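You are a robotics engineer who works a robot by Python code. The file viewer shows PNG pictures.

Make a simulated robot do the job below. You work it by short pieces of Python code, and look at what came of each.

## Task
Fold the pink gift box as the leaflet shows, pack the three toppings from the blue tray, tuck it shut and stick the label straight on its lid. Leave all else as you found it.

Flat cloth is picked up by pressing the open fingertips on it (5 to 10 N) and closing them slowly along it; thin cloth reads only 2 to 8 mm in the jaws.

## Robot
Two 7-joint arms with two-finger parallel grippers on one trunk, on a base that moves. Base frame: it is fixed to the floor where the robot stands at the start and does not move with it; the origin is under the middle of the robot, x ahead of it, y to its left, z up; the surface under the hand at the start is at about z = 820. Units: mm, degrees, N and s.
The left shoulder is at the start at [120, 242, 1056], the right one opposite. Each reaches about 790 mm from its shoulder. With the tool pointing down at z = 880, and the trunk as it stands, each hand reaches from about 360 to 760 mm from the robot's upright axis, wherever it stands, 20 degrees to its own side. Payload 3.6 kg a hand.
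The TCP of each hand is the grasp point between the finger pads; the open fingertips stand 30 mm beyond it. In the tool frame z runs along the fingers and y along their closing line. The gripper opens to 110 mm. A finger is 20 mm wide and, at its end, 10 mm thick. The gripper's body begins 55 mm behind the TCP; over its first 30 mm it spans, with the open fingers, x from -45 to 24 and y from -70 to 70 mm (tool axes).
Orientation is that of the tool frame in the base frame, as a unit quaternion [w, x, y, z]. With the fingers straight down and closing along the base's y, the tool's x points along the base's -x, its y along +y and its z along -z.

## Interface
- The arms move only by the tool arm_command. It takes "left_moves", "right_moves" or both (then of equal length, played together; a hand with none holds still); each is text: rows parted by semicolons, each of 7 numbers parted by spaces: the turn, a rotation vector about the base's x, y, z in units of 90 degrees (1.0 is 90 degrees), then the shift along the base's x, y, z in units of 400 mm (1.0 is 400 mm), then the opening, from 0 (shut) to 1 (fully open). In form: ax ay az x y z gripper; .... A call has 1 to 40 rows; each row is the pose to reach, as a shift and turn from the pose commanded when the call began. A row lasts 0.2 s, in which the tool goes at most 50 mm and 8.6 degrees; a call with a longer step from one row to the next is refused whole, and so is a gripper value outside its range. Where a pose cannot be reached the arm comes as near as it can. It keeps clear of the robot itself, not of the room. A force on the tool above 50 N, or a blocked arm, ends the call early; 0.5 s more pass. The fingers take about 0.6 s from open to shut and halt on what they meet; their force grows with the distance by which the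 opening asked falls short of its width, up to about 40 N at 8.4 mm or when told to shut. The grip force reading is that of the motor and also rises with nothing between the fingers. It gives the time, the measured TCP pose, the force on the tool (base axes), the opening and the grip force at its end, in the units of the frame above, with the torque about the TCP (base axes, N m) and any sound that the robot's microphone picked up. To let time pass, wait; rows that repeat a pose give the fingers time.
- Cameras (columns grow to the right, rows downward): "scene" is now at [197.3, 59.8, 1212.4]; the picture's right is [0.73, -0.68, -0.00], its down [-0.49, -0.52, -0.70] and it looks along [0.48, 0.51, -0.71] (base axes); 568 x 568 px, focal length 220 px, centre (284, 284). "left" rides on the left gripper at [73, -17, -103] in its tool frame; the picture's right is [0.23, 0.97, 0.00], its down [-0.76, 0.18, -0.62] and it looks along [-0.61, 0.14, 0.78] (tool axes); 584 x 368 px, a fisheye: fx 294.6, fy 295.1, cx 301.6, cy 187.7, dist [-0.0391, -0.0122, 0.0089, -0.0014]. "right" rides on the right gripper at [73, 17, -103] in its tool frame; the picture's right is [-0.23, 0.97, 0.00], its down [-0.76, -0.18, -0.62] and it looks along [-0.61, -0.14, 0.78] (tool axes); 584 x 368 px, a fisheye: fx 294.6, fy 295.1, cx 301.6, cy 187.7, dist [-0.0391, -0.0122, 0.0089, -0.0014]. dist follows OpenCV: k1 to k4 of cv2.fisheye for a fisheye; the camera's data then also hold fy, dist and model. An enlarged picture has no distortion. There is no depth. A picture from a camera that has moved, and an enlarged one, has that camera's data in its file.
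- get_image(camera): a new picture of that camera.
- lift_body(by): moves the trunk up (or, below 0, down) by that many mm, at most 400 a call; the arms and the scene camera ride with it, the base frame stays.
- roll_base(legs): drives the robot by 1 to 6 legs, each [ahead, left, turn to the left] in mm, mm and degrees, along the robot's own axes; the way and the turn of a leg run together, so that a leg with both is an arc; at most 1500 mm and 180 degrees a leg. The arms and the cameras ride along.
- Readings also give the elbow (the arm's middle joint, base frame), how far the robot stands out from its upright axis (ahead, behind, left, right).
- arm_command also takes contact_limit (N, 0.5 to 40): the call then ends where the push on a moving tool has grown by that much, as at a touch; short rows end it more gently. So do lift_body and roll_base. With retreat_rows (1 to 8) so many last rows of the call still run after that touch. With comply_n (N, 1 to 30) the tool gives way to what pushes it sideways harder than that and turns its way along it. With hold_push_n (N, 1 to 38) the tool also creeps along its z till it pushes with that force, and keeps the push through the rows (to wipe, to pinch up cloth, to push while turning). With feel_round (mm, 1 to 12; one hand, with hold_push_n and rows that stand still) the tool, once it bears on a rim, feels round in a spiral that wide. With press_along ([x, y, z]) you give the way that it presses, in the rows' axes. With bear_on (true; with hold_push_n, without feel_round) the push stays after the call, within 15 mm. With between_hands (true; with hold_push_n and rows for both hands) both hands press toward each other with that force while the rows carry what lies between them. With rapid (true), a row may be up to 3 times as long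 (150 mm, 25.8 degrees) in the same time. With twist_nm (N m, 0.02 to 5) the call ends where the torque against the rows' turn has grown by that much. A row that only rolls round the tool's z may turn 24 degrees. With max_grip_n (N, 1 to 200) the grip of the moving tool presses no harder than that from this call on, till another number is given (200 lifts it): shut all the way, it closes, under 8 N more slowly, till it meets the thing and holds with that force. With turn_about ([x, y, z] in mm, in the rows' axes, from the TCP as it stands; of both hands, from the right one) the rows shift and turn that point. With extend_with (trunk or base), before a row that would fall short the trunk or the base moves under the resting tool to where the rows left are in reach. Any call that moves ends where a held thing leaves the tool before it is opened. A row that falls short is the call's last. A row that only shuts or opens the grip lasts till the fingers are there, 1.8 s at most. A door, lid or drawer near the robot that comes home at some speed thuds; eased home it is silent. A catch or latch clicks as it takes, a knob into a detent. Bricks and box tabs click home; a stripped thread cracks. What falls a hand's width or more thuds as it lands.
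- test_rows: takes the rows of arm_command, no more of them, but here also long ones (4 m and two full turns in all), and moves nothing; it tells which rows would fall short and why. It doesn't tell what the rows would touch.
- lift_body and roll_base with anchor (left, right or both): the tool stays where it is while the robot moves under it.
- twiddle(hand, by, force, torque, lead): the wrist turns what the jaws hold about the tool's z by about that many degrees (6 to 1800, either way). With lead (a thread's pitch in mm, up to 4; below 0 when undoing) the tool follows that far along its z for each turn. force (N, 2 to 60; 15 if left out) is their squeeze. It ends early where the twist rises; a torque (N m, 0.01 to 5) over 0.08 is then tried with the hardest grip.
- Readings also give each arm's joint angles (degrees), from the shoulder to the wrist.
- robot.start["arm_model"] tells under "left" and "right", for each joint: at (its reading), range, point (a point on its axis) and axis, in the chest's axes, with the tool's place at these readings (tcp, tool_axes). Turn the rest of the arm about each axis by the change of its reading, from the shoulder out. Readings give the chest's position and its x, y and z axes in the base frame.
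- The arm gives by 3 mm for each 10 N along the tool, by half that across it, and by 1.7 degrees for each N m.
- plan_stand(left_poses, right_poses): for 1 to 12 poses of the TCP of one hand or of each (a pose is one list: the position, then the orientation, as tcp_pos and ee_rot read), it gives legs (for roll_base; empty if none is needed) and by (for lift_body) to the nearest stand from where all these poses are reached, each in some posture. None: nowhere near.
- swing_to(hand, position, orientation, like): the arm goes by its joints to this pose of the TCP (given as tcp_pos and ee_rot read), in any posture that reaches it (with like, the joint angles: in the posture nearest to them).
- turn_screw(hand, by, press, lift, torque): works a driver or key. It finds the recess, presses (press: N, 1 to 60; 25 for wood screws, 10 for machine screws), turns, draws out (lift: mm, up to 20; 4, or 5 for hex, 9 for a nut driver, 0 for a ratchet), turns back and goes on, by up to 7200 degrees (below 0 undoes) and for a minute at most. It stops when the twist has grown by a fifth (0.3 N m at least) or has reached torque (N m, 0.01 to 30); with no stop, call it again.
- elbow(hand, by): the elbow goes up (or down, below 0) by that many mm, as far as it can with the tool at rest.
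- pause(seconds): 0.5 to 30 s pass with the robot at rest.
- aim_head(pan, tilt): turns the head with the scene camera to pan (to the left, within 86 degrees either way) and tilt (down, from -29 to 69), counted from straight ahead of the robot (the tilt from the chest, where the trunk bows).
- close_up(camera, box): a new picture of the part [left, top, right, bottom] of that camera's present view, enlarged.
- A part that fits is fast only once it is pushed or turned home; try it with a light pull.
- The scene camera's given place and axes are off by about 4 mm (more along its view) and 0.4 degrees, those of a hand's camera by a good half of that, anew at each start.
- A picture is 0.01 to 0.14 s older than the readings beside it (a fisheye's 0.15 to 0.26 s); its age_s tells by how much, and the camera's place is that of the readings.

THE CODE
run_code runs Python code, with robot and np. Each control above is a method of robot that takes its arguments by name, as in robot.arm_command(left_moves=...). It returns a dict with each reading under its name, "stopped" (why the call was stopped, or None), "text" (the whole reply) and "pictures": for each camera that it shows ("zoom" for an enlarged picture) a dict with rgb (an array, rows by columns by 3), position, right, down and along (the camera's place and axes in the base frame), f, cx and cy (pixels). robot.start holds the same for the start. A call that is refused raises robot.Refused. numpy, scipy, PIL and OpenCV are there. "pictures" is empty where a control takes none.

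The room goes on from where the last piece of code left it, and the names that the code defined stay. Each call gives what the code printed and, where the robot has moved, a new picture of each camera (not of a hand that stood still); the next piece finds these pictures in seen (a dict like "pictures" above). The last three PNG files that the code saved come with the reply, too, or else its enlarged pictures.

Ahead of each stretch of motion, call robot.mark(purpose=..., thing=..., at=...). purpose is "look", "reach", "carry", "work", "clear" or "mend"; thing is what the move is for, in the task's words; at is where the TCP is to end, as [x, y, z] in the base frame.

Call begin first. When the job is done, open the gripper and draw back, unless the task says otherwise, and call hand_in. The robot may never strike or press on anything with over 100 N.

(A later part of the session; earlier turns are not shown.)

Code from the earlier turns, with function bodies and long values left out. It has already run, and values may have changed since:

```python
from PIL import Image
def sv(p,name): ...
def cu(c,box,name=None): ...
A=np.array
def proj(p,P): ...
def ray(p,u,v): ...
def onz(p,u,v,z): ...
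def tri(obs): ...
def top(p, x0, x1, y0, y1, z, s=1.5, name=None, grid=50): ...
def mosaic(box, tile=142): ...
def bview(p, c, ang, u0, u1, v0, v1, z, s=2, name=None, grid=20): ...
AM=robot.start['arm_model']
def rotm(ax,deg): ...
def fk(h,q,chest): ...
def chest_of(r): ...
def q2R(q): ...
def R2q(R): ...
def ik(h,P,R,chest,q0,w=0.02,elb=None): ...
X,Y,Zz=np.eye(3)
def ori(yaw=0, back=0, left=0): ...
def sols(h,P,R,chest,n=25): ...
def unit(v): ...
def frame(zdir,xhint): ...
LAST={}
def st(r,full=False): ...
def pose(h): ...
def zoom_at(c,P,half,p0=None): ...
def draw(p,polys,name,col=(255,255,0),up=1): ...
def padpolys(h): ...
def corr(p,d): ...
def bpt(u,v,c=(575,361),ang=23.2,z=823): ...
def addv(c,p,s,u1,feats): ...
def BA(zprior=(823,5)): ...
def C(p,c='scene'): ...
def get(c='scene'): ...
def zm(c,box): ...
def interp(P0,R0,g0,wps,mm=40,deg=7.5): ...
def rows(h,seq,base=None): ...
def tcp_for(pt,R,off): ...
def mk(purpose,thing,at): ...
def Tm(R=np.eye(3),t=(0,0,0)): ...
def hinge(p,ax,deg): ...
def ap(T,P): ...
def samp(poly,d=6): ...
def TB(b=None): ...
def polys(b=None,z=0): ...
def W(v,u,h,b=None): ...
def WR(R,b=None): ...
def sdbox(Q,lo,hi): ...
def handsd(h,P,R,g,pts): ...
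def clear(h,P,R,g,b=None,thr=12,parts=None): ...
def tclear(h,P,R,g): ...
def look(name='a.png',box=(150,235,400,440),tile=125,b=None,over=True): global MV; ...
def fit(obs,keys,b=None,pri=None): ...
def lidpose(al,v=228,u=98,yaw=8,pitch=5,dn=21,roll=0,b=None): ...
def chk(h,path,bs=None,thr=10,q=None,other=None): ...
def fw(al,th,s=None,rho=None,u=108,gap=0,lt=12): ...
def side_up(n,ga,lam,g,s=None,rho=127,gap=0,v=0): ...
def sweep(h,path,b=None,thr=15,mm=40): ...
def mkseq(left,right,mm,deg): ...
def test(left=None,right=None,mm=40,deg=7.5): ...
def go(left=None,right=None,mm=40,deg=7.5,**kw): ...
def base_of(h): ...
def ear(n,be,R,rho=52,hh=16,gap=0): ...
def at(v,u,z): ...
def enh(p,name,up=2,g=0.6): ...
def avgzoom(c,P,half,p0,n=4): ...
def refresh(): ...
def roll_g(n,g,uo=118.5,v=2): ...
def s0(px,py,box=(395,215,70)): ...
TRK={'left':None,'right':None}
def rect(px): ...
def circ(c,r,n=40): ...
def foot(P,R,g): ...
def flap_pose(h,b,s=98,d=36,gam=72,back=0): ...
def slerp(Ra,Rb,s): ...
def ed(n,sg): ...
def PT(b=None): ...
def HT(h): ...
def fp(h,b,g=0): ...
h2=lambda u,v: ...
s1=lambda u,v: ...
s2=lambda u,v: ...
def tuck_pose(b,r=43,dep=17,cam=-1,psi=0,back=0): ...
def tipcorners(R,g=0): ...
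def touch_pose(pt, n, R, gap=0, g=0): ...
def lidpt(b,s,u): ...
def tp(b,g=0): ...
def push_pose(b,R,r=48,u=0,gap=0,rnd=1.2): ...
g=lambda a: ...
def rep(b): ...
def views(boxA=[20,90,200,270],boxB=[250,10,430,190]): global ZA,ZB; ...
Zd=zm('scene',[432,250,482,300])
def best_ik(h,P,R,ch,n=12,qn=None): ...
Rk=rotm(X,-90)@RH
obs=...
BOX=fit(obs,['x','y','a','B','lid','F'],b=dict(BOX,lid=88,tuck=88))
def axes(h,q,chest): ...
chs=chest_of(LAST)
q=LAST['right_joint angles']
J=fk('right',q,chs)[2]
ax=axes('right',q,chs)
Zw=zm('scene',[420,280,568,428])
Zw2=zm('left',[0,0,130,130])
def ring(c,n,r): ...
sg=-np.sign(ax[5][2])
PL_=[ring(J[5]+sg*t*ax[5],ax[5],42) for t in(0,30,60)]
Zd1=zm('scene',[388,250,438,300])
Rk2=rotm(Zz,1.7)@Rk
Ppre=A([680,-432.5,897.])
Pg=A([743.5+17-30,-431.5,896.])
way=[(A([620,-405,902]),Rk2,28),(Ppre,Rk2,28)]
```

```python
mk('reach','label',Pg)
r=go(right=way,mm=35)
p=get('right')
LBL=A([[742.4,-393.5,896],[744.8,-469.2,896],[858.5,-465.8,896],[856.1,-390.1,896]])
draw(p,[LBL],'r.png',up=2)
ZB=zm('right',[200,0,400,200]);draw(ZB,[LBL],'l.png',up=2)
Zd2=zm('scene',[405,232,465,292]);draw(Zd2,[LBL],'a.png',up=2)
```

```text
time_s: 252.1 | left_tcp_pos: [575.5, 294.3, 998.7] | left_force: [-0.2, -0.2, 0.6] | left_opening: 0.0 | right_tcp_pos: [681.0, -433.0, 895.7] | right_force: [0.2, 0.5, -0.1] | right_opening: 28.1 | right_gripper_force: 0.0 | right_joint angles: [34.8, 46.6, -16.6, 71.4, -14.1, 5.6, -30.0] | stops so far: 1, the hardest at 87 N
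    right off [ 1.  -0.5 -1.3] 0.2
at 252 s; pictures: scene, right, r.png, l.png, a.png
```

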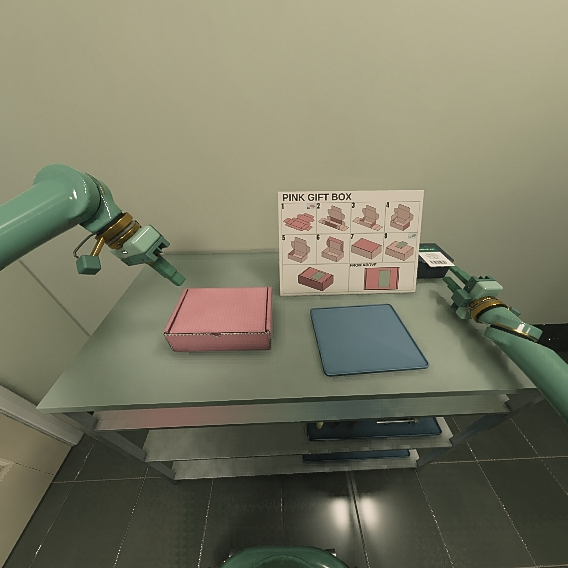

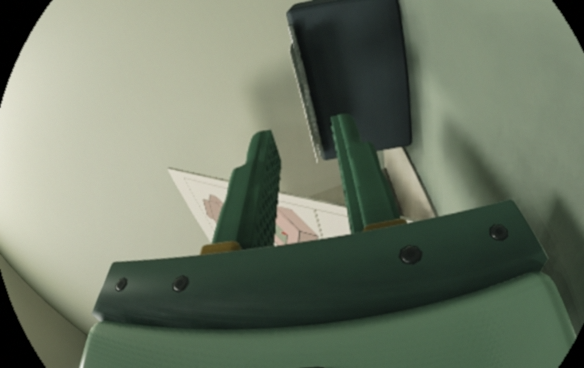

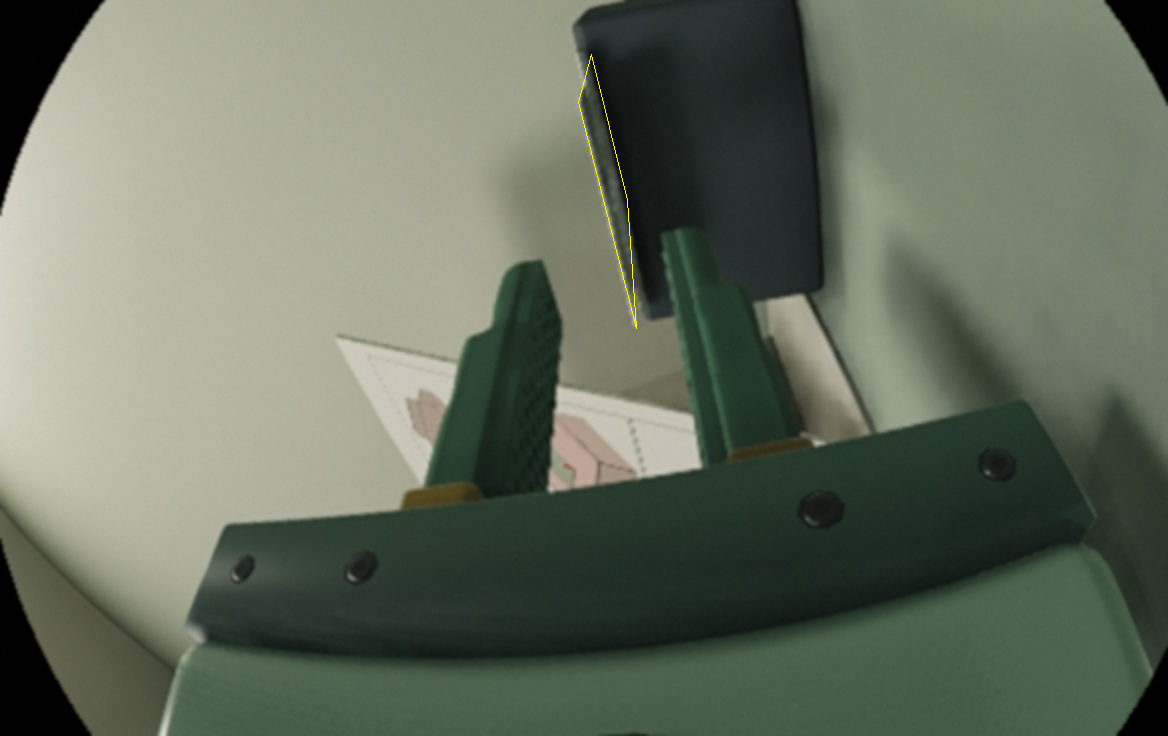

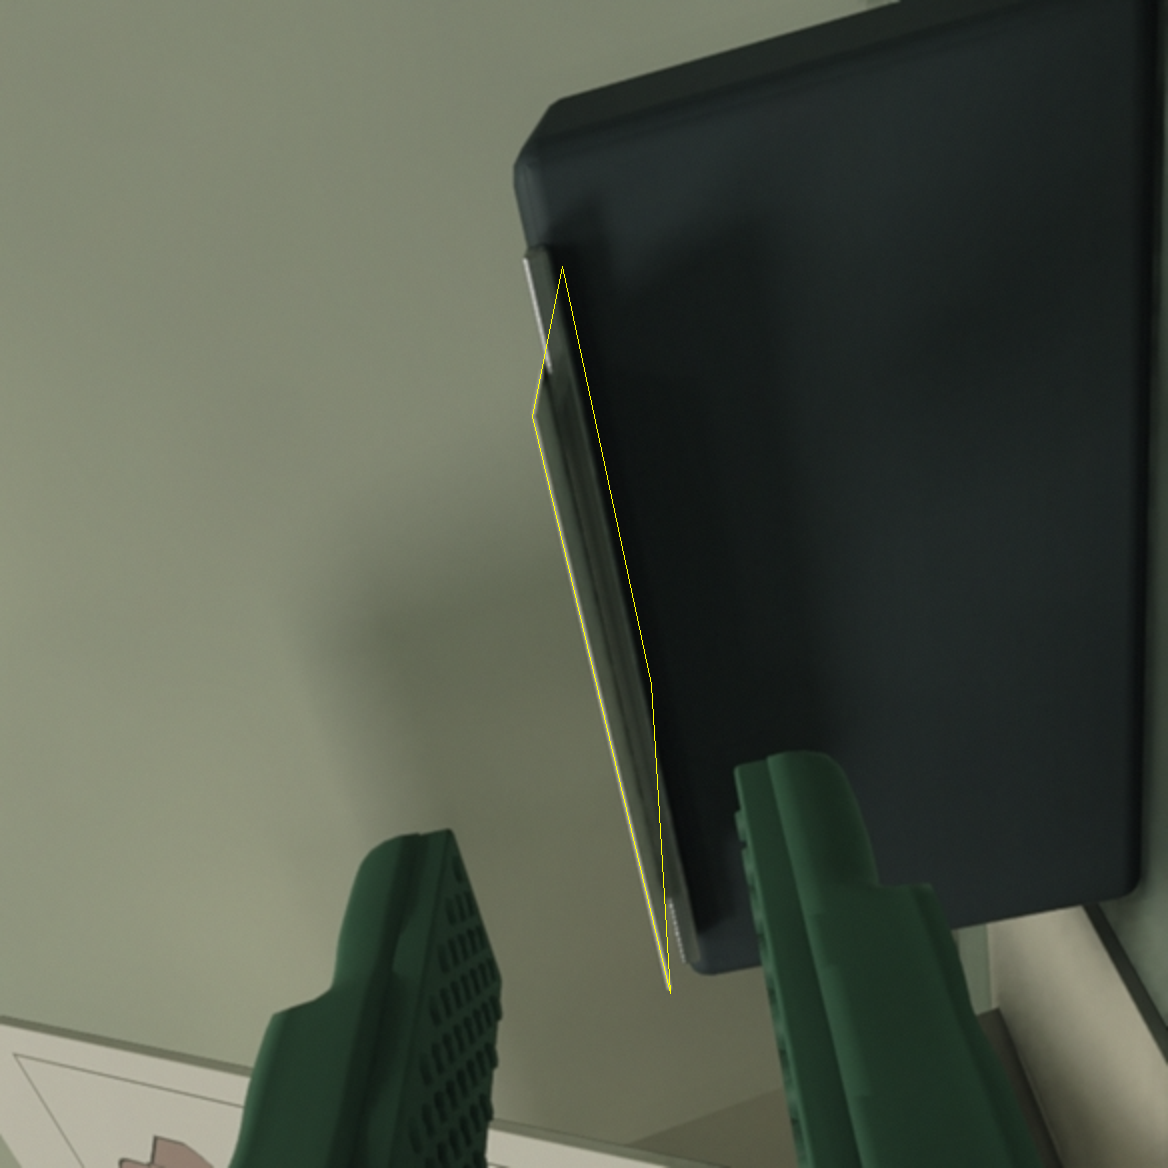

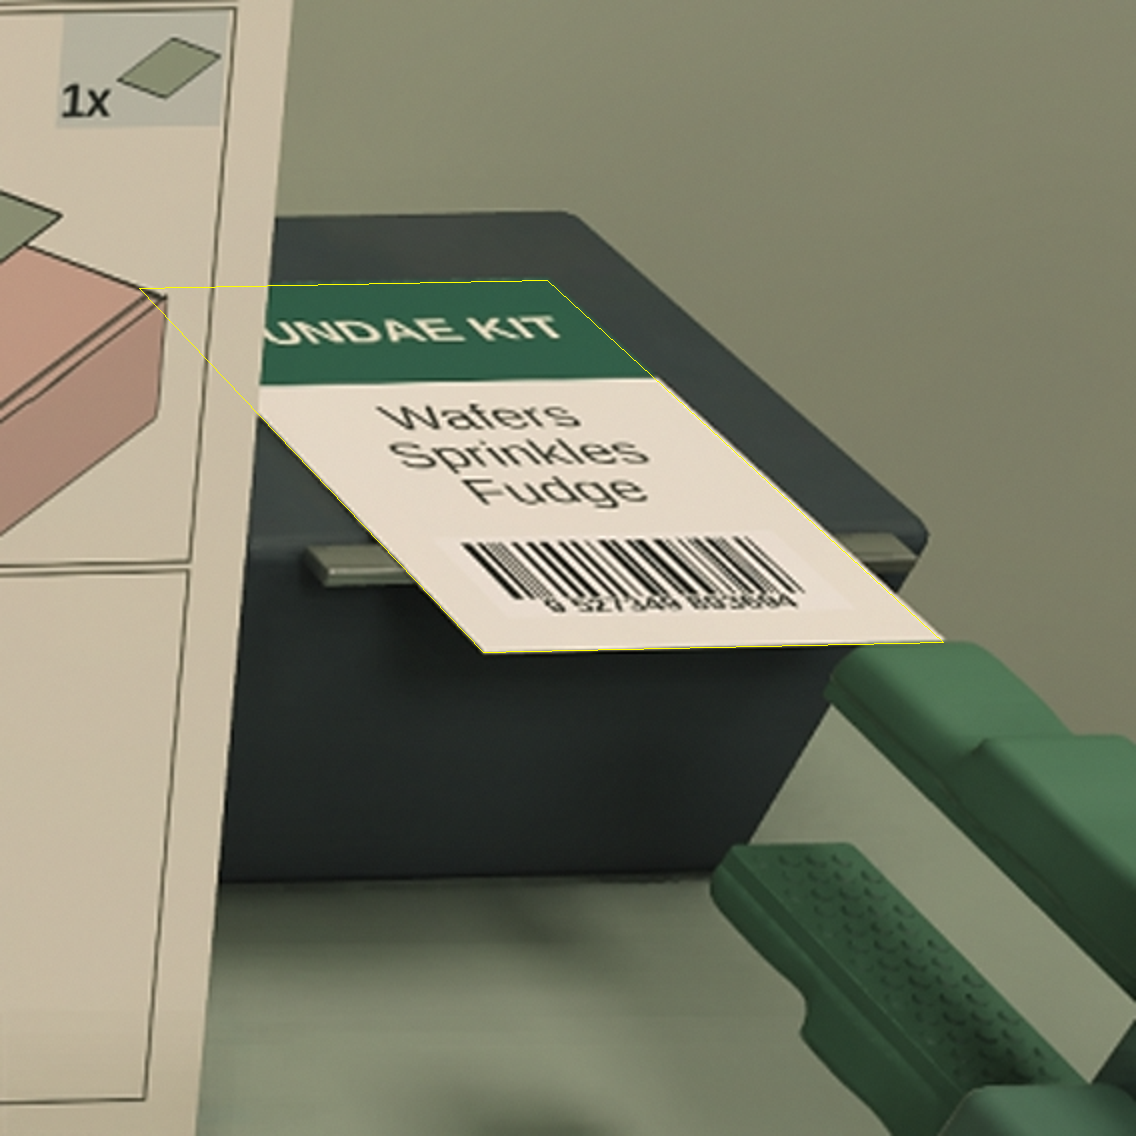

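```python
TRK['right']=None
Pg=A([743.6+16.5-30,-431.7,895.8])
r=go(right=[(Pg+A([-16,-0.5,0]),Rk2,20,2),(Pg,Rk2,12,2)])
print(pose('right')[0]-Pg)
ZB=zm('right',[200,0,400,200]);draw(ZB,[LBL],'l.png',up=2)
```

```text
time_s: 253.3 | left_tcp_pos: [575.5, 294.4, 998.6] | left_force: [0.3, -0.8, 0.4] | left_opening: 0.0 | right_tcp_pos: [729.4, -431.1, 893.9] | right_force: [-0.8, -0.6, 0.1] | right_opening: 12.0 | right_gripper_force: 0.0 | right_joint angles: [48.5, 41.9, -24.9, 55.5, -17.2, 11.9, -31.5] | stops so far: 1, the hardest at 87 N
    right off [-0.7  0.6 -1.9] 0.4
[-0.7  0.6 -1.9]
at 253 s; pictures: scene, right, l.png
```

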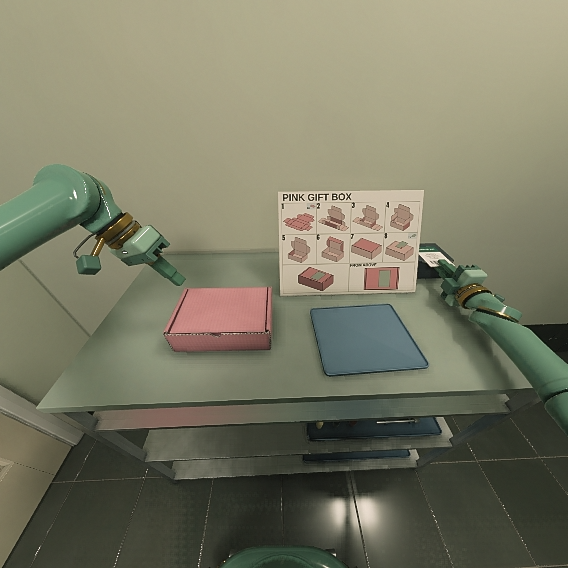

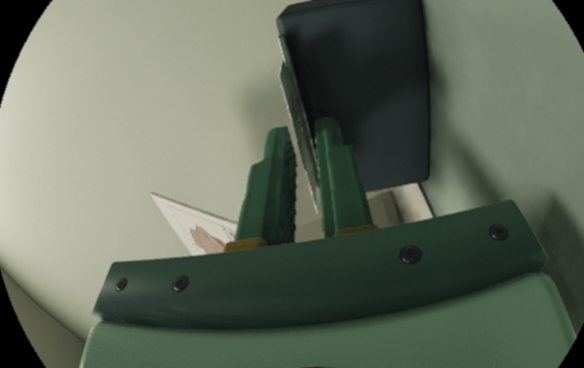

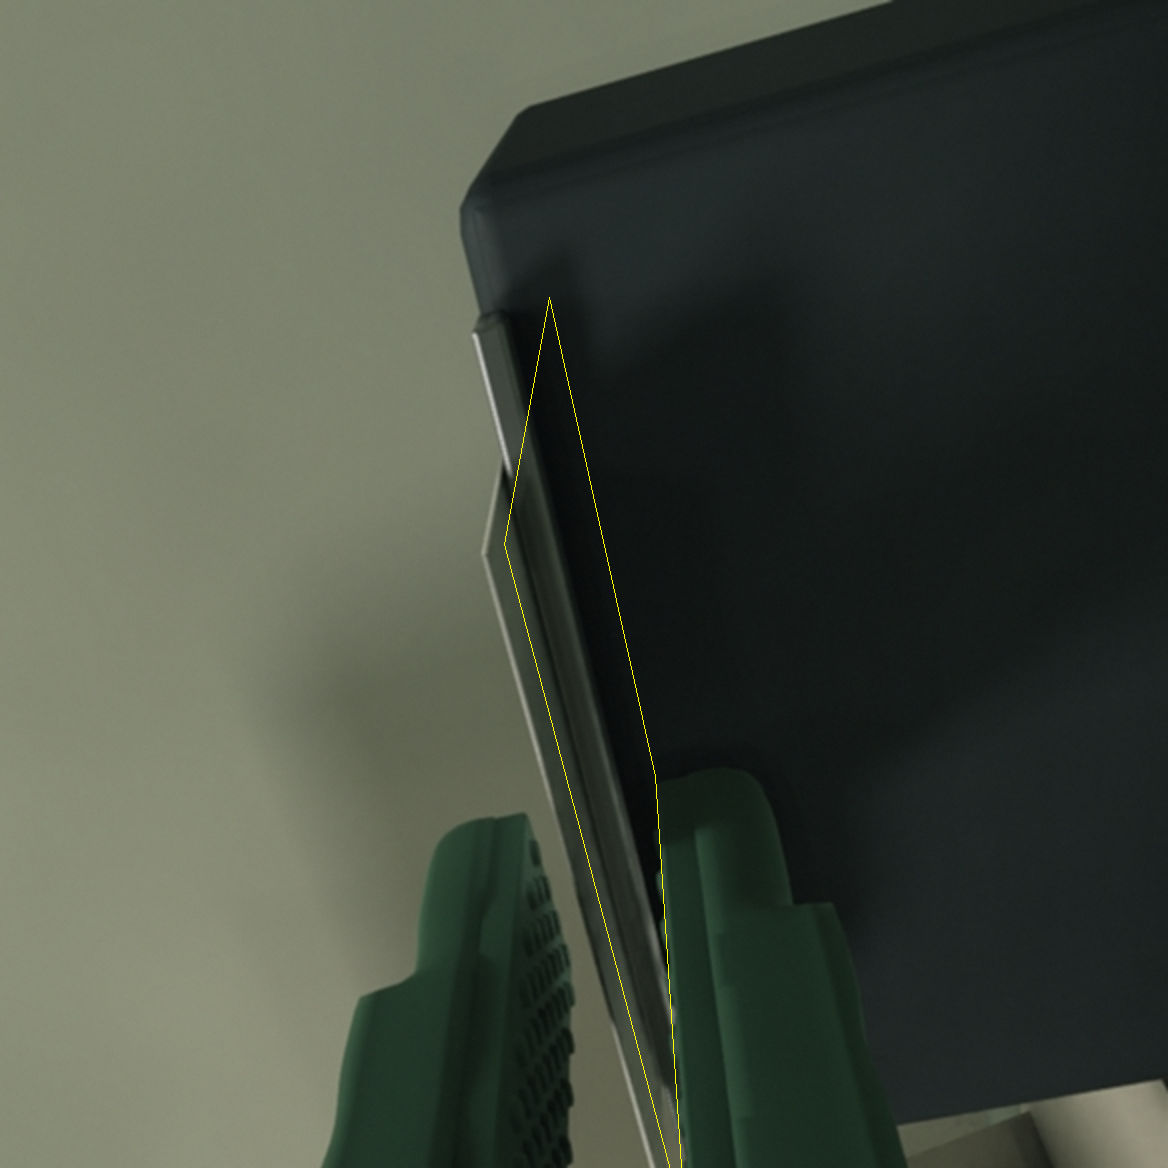

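```python
TRK['right']=None
P0,R0=pose('right')
P1=P0+A([0.7,-0.4,3.0])
r=go(right=[(P1,R0,12),(P1,R0,6),(P1,R0,0)])
Hgrip=HT('right')
mk('carry','label',[530,183,915])
r=go(right=[(P1+A([-6,0,10]),R0,0,3),(P1+A([-25,0,20]),R0,0,2)],contact_limit=10)
ZB=zm('right',[200,0,400,200]);sv(ZB,'l.png')
Zd2=zm('scene',[405,232,465,292]);draw(Zd2,[LBL],'a.png',up=2)
```

```text
time_s: 254.2 | left_tcp_pos: [575.4, 294.5, 998.6] | left_force: [0.7, 0.1, -0.7] | left_mean force: [-0.38, -0.08, -0.52] | left_opening: 0.0 | right_tcp_pos: [730.1, -430.7, 898.3] | right_force: [-0.5, -0.2, -0.4] | right_mean force: [0.08, -0.22, -0.69] | right_opening: 0.0 | right_gripper_force: 37.3 | right_joint angles: [48.7, 42.3, -25.4, 56.0, -16.9, 11.3, -30.8] | stops so far: 1, the hardest at 87 N
    right off [0.  0.8 1.4] 0.2
time_s: 256.2 | left_tcp_pos: [575.6, 294.5, 998.4] | left_force: [0.1, 1.0, -0.1] | left_opening: 0.0 | right_tcp_pos: [703.6, -432.1, 916.6] | right_force: [-0.2, 1.3, -0.5] | right_opening: 0.0 | right_gripper_force: 37.7 | right_joint angles: [42.5, 48.5, -24.2, 68.2, -13.5, 4.6, -26.1] | stops so far: 1, the hardest at 87 N
    right off [-1.5 -0.6 -0.3] 0.2
at 256 s; pictures: scene, right, l.png, a.png
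```

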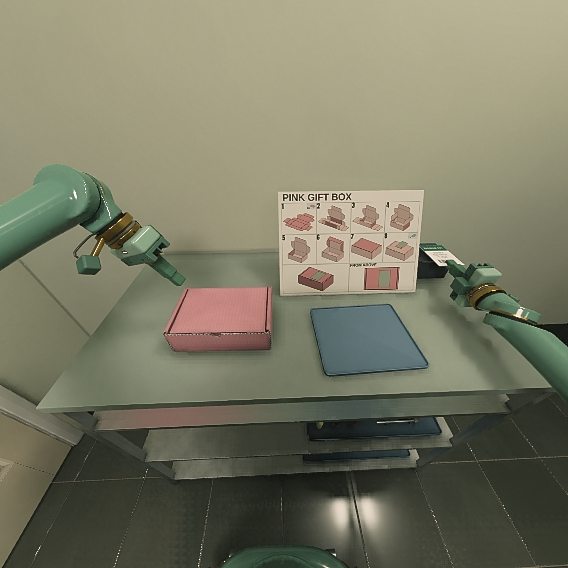

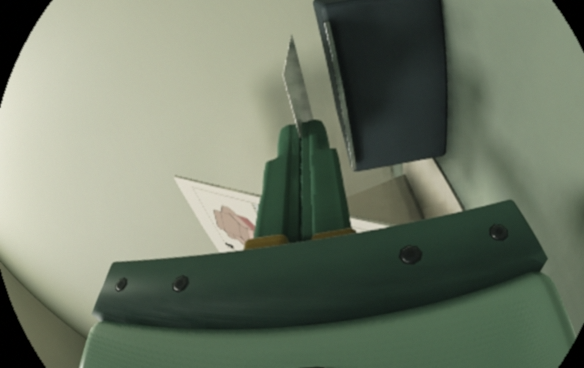

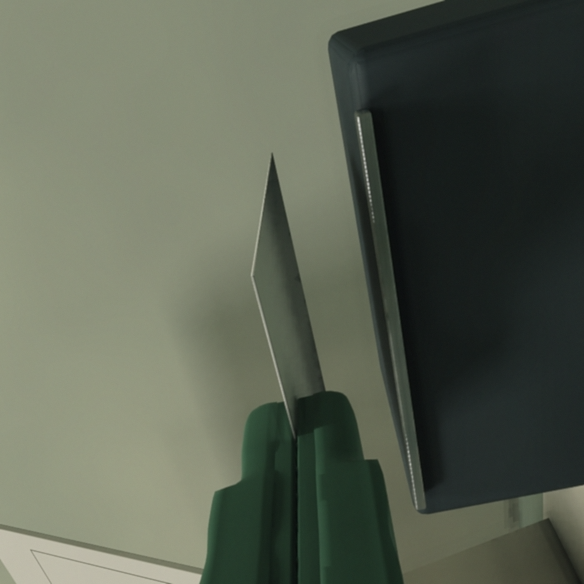

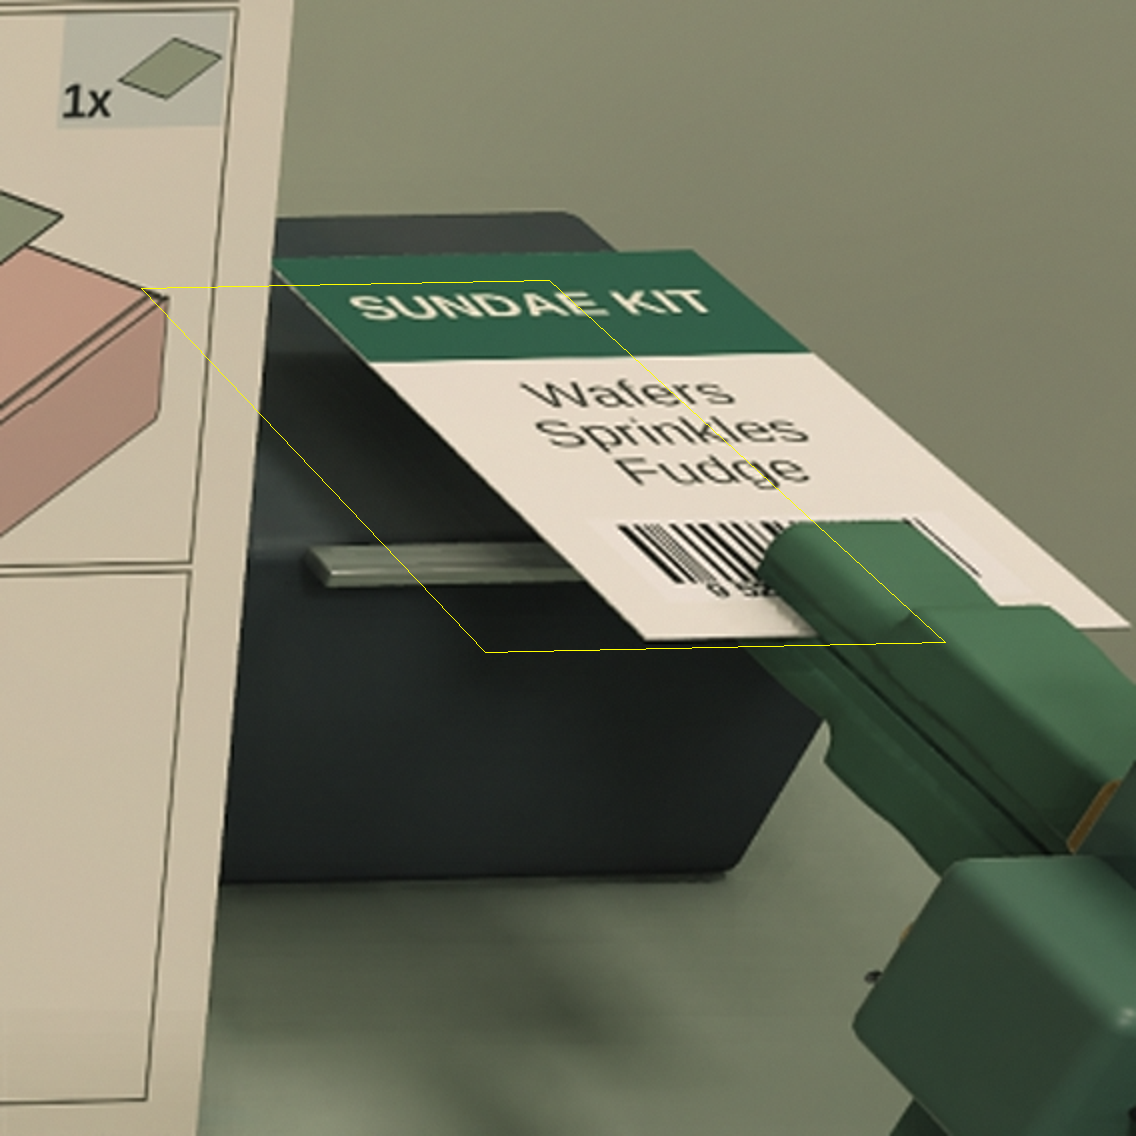

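```python
Hn=HT('right');Hi=np.linalg.inv(Hn)
print(np.round(ap(np.linalg.inv(Hgrip),LBL),1))
for nm,o in {'near R':[(Zd2,*h2(1130,626)),(ZB,252,275)],'far R':[(Zd2,*h2(693,250)),(ZB,272,153)]}.items():
    Xp,e=tri(o);print(nm,np.round(ap(Hi,Xp),1),np.round(e,1))
def onplane(p,u,v,P,n):
    d=ray(p,u,v);o=A(p['position']);return o+d*((P-o)@n)/(d@n)
for uv in((646,639),(1130,626),(693,250),(371,362),(811,352)): print(np.round(ap(Hi,onplane(Zd2,*h2(*uv),Hn[:3,3],Hn[:3,1])),1))
look('a.png',(158,272,284,362),tile=63,b=BOX)
```

```text
[[-36.7   2.2  13.6]
 [ 39.    2.2  13.3]
 [ 39.7   1.8 127.1]
 [-36.    1.8 127.4]]
near R [38.1 -1.2 12.8] [0.4 0.4]
far R [ 38.6  -2.  125.9] [0.2 0.2]
[-35.5  -0.   14.8]
[40.7  0.  15. ]
[ 41.9   0.  129.6]
[-34.2   0.   95.5]
[41.5  0.  95.5]
at 256 s; pictures: a.png
```

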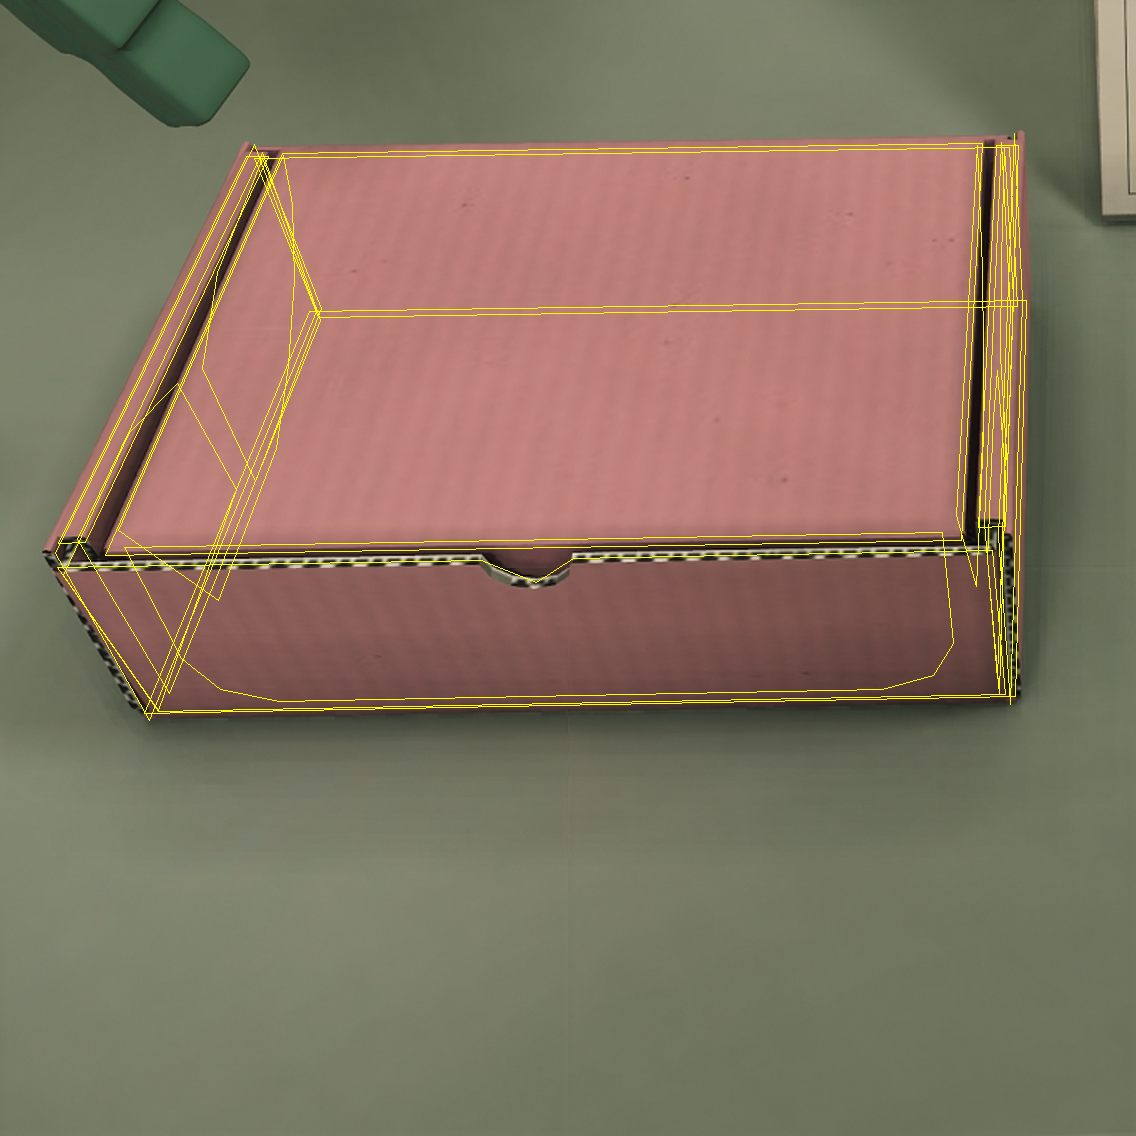

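```python
obs=[(MV,'SL',(75.5,188,-1.5),(247,146)),(MV,'SR',(75.5,-188,-1.5),(1021,134)),(MV,'SL',(-75.5,188,-1.5),(48,553)),(MV,'SR',(-75.5,-188,-1.5),(1008,536)),
(MV,'lid',(289.4,104.6,-1.5),(108,551)),(MV,'lid',(289.4,-104.6,-1.5),(963,538)),(MV,'B',(146.4,-112.7,-1.5),(1010,138)),(MV,'base',(-75.5,116,-1.5),(143,712)),(MV,'base',(-75.5,-116,-1.5),(1014,697)),
(MV,'F',(-147.4,112.7,-1.5),(58,569)),(MV,'F',(-147.4,-112.7,-1.5),(995,551))]
BOX=fit(obs,['x','y','a','B','lid','F']);print('theta',180-BOX['B']-BOX['lid'])
LH=A([[-37.3,-0.2,13.2],[38.7,-0.2,13.0],[39.3,-0.6,127.0],[-36.7,-0.6,127.2]])  # near L, near R, far R, far L in the tool frame
ldir=(LH[2]+LH[3]-LH[0]-LH[1]);lyaw=np.degrees(np.arctan2(-ldir[0],ldir[2]));print(lyaw)
def place_pose(gap,pitch=8.5,v=56.7,u=-20,da=0):
    R=rotm(Zz,BOX['a']-lyaw+da)@rotm(Y,pitch)@Rk
    far=W(v,u,72.3+gap)
    return far-R@((LH[2]+LH[3])/2),R
Ph,Rh=place_pose(7);print(Ph)
TRK['left']=TRK['right']=None
P0,R0=pose('right');PL0,RL0=pose('left')
pr=[(A([620,-430,935]),R0,0),(A([560,-385,948]),slerp(R0,Rh,0.15),0),(A([530,-280,955]),slerp(R0,Rh,0.35),0),(A([512,60,958]),slerp(R0,Rh,0.85),0),(Ph+A([0,-25,20]),Rh,0),(Ph+A([0,-4,6]),Rh,0),(Ph,Rh,0)]
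RLv=rotm(Zz,BOX['a'])@ori(0,0,0)
PLh=W(50,-20,72.3+30+42)
pl=[(PL0,RL0,0,10),(PLh+A([-5,25,18]),slerp(RL0,RLv,0.85),24,8),(PLh,RLv,30,3)]
t=test(left=pl,right=pr)
chk('right',pr)
```

```text
{'x': 578.3, 'y': 202.3, 'a': 0.8, 'B': 91.3, 'lid': 90.7, 'F': 84.5} res [ 0.8 -1.6 -0.3 -1.1  0.5 -1.  -0.4 -0.9 -0.2  0.3 -0.  -0.3  0.  -0.2
  0.4  2.5  1.4  1.7 -1.7 -0.5 -0.4 -0.2]
theta -2.0168263647398845
-0.3015539498682757
[509.48011897 181.9020503  919.89316664]
22 rows: every row is in reach
0  [ 620 -430  935] [ 18  57  -7  92 -10  -4 -22] 0 elb [ 141. -439.  946.] {} {} 
1  [ 560 -385  948] [ -1  57   6 112  -6 -17 -19] 0 elb [  85. -444.  948.] {} {} 
2  [ 530 -280  955] [  2  50  -3 130  -2 -40 -20] 0 elb [  88. -419.  914.] {} {} 
3  [512  60 958] [ 20  -8 -45 119 -31 -74 -33] 0 elb [ 158. -115.  817.] {} {} 
4  [509. 157. 940.] [ 23 -20 -52 100 -42 -75 -21] 0 elb [166. -54. 839.] {} {} 
5  [509. 178. 926.] [ 24 -21 -54  94 -45 -75 -16] 0 elb [170. -46. 844.] {} {} 
6  [509. 182. 920.] [ 24 -21 -54  93 -45 -75 -15] 0 elb [171. -46. 844.] {} {}
at 256 s; pictures: scene
```

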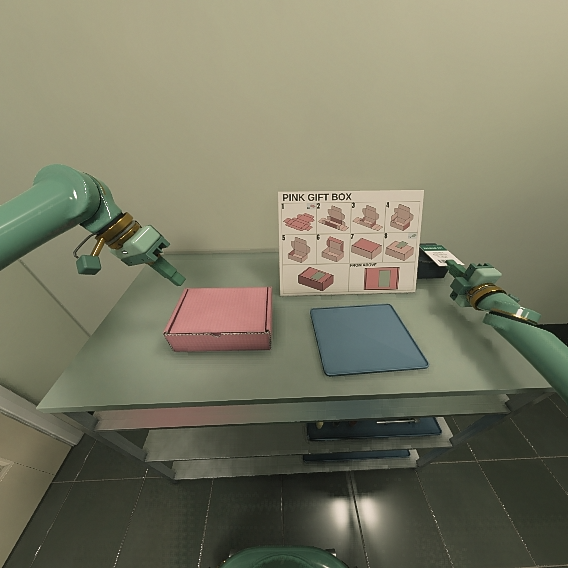

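```python
PLh=W(50,-20,72.3+30+52)
pl=[(PL0,RL0,0,11),(PLh+A([-5,30,14]),slerp(RL0,RLv,0.8),24,8),(PLh,RLv,30,3)]
mk('carry','label',Ph)
r=go(left=pl,right=pr)
TGT=A([W(-57,18,70),W(-57,-58,70),W(57,-58,72),W(57,18,72)])
look('a.png',(175,268,285,350),tile=55,over=False);draw(MV,[ap(HT('right'),LH)],'a.png')
p=get('left');draw(p,[ap(HT('right'),LH)],'l.png',up=2)
p=get('right');draw(p,polys(z=-3)[:4]+[ap(HT('right'),LH)],'r.png',up=2)
```

```text
time_s: 261.7 | left_tcp_pos: [625.9, 185.5, 978.3] | left_force: [0.3, 0.6, -0.7] | left_opening: 30.4 | left_gripper_force: 0.1 | left_joint angles: [107.3, 17.5, -88.5, 62.3, 131.8, -116.6, 85.0] | right_tcp_pos: [510.7, 181.8, 922.5] | right_force: [-0.1, -0.6, -0.6] | right_opening: 0.0 | right_gripper_force: 36.3 | right_joint angles: [40.4, -13.3, -67.5, 92.7, -24.3, -96.0, 2.6] | stops so far: 1, the hardest at 87 N
    left off [-2.7  2.5  1.6] 0.0
    right off [ 1.2 -0.1  2.6] 0.4
at 262 s; pictures: scene, right, left, a.png, l.png, r.png
```

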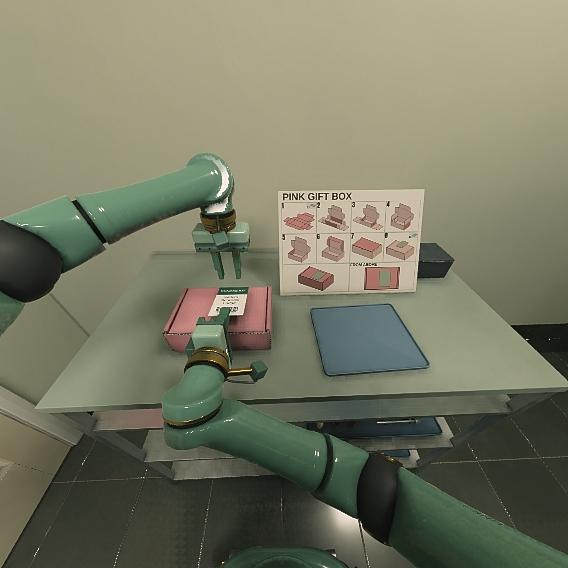

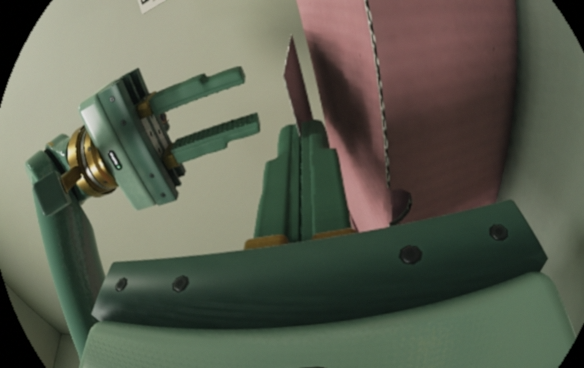

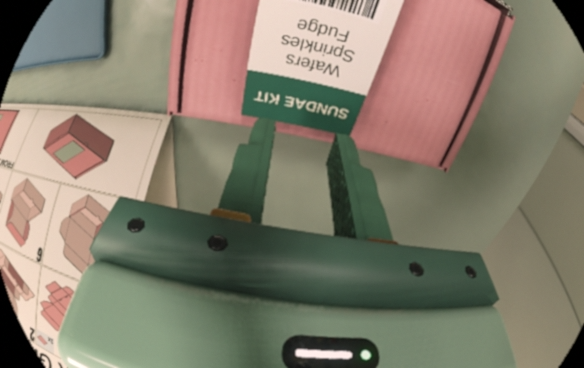

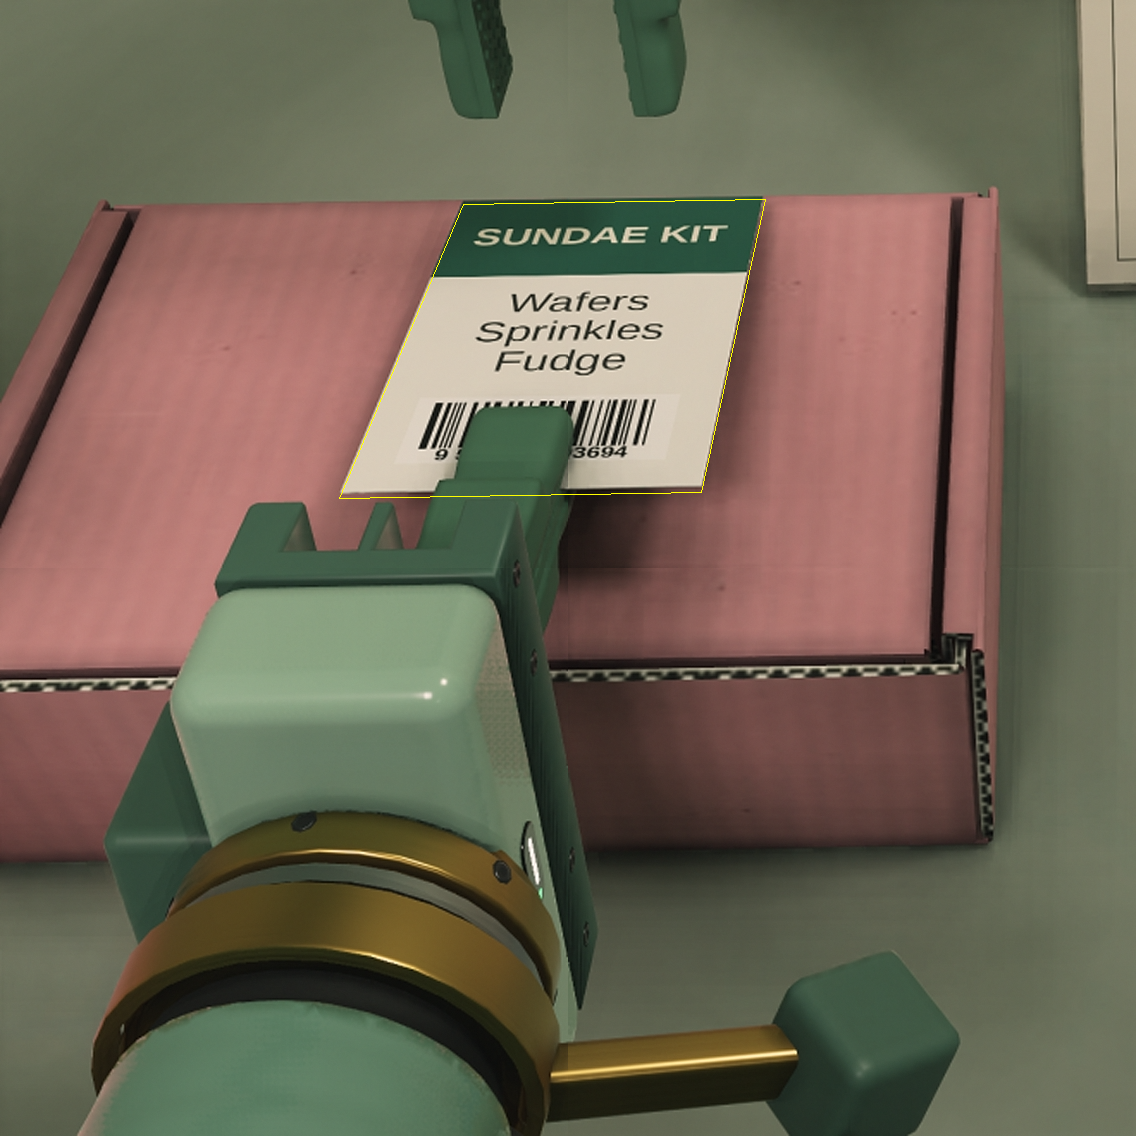

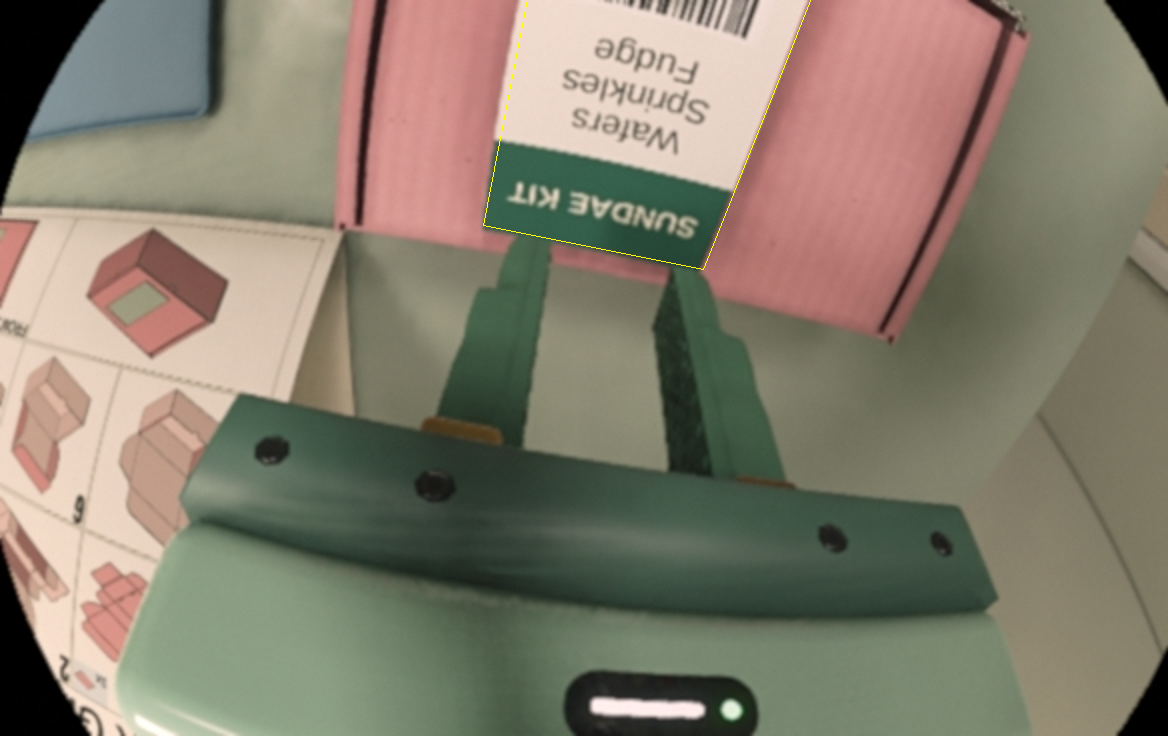

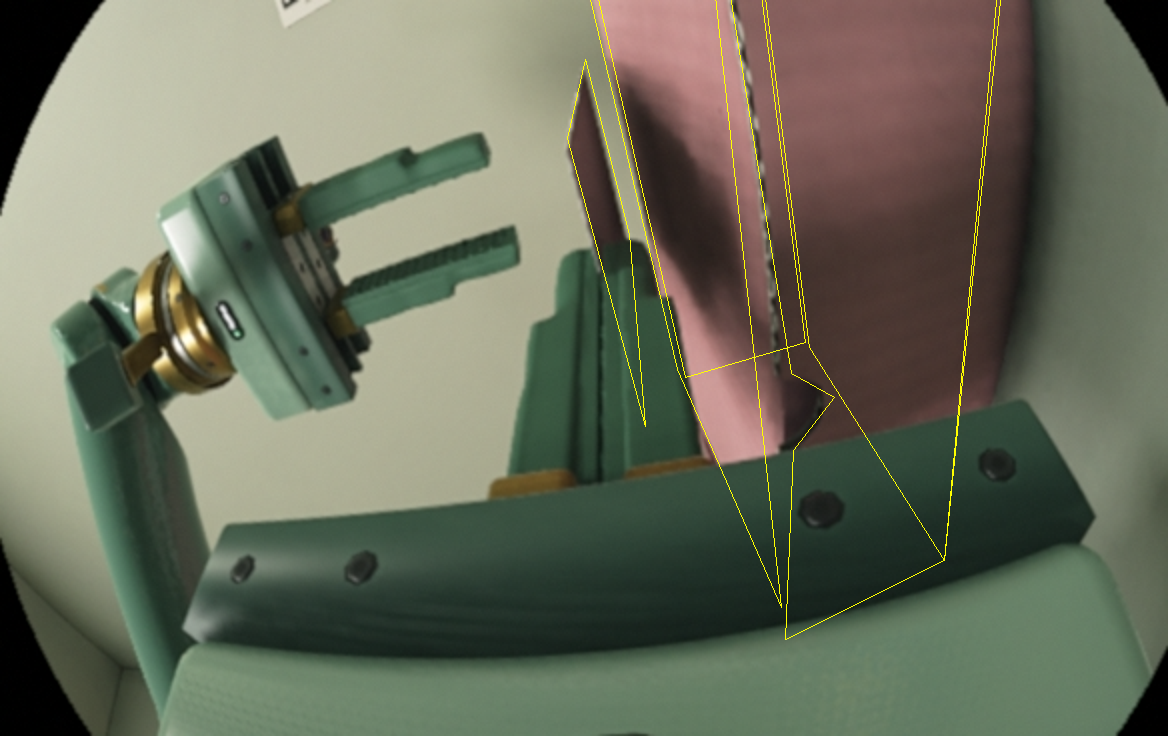

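```python
ZL1=zm('left',[150,20,310,180]);ZL2=zm('left',[310,20,470,180])
Image.fromarray(np.hstack([ZL1['rgb'],ZL2['rgb']])).resize((1752,876),Image.BICUBIC).save('l.png')
ZR1=zm('right',[260,0,400,140]);Image.fromarray(ZR1['rgb']).resize((1168,1168),Image.BICUBIC).save('r.png')
```

```text
at 262 s; pictures: l.png, r.png
```

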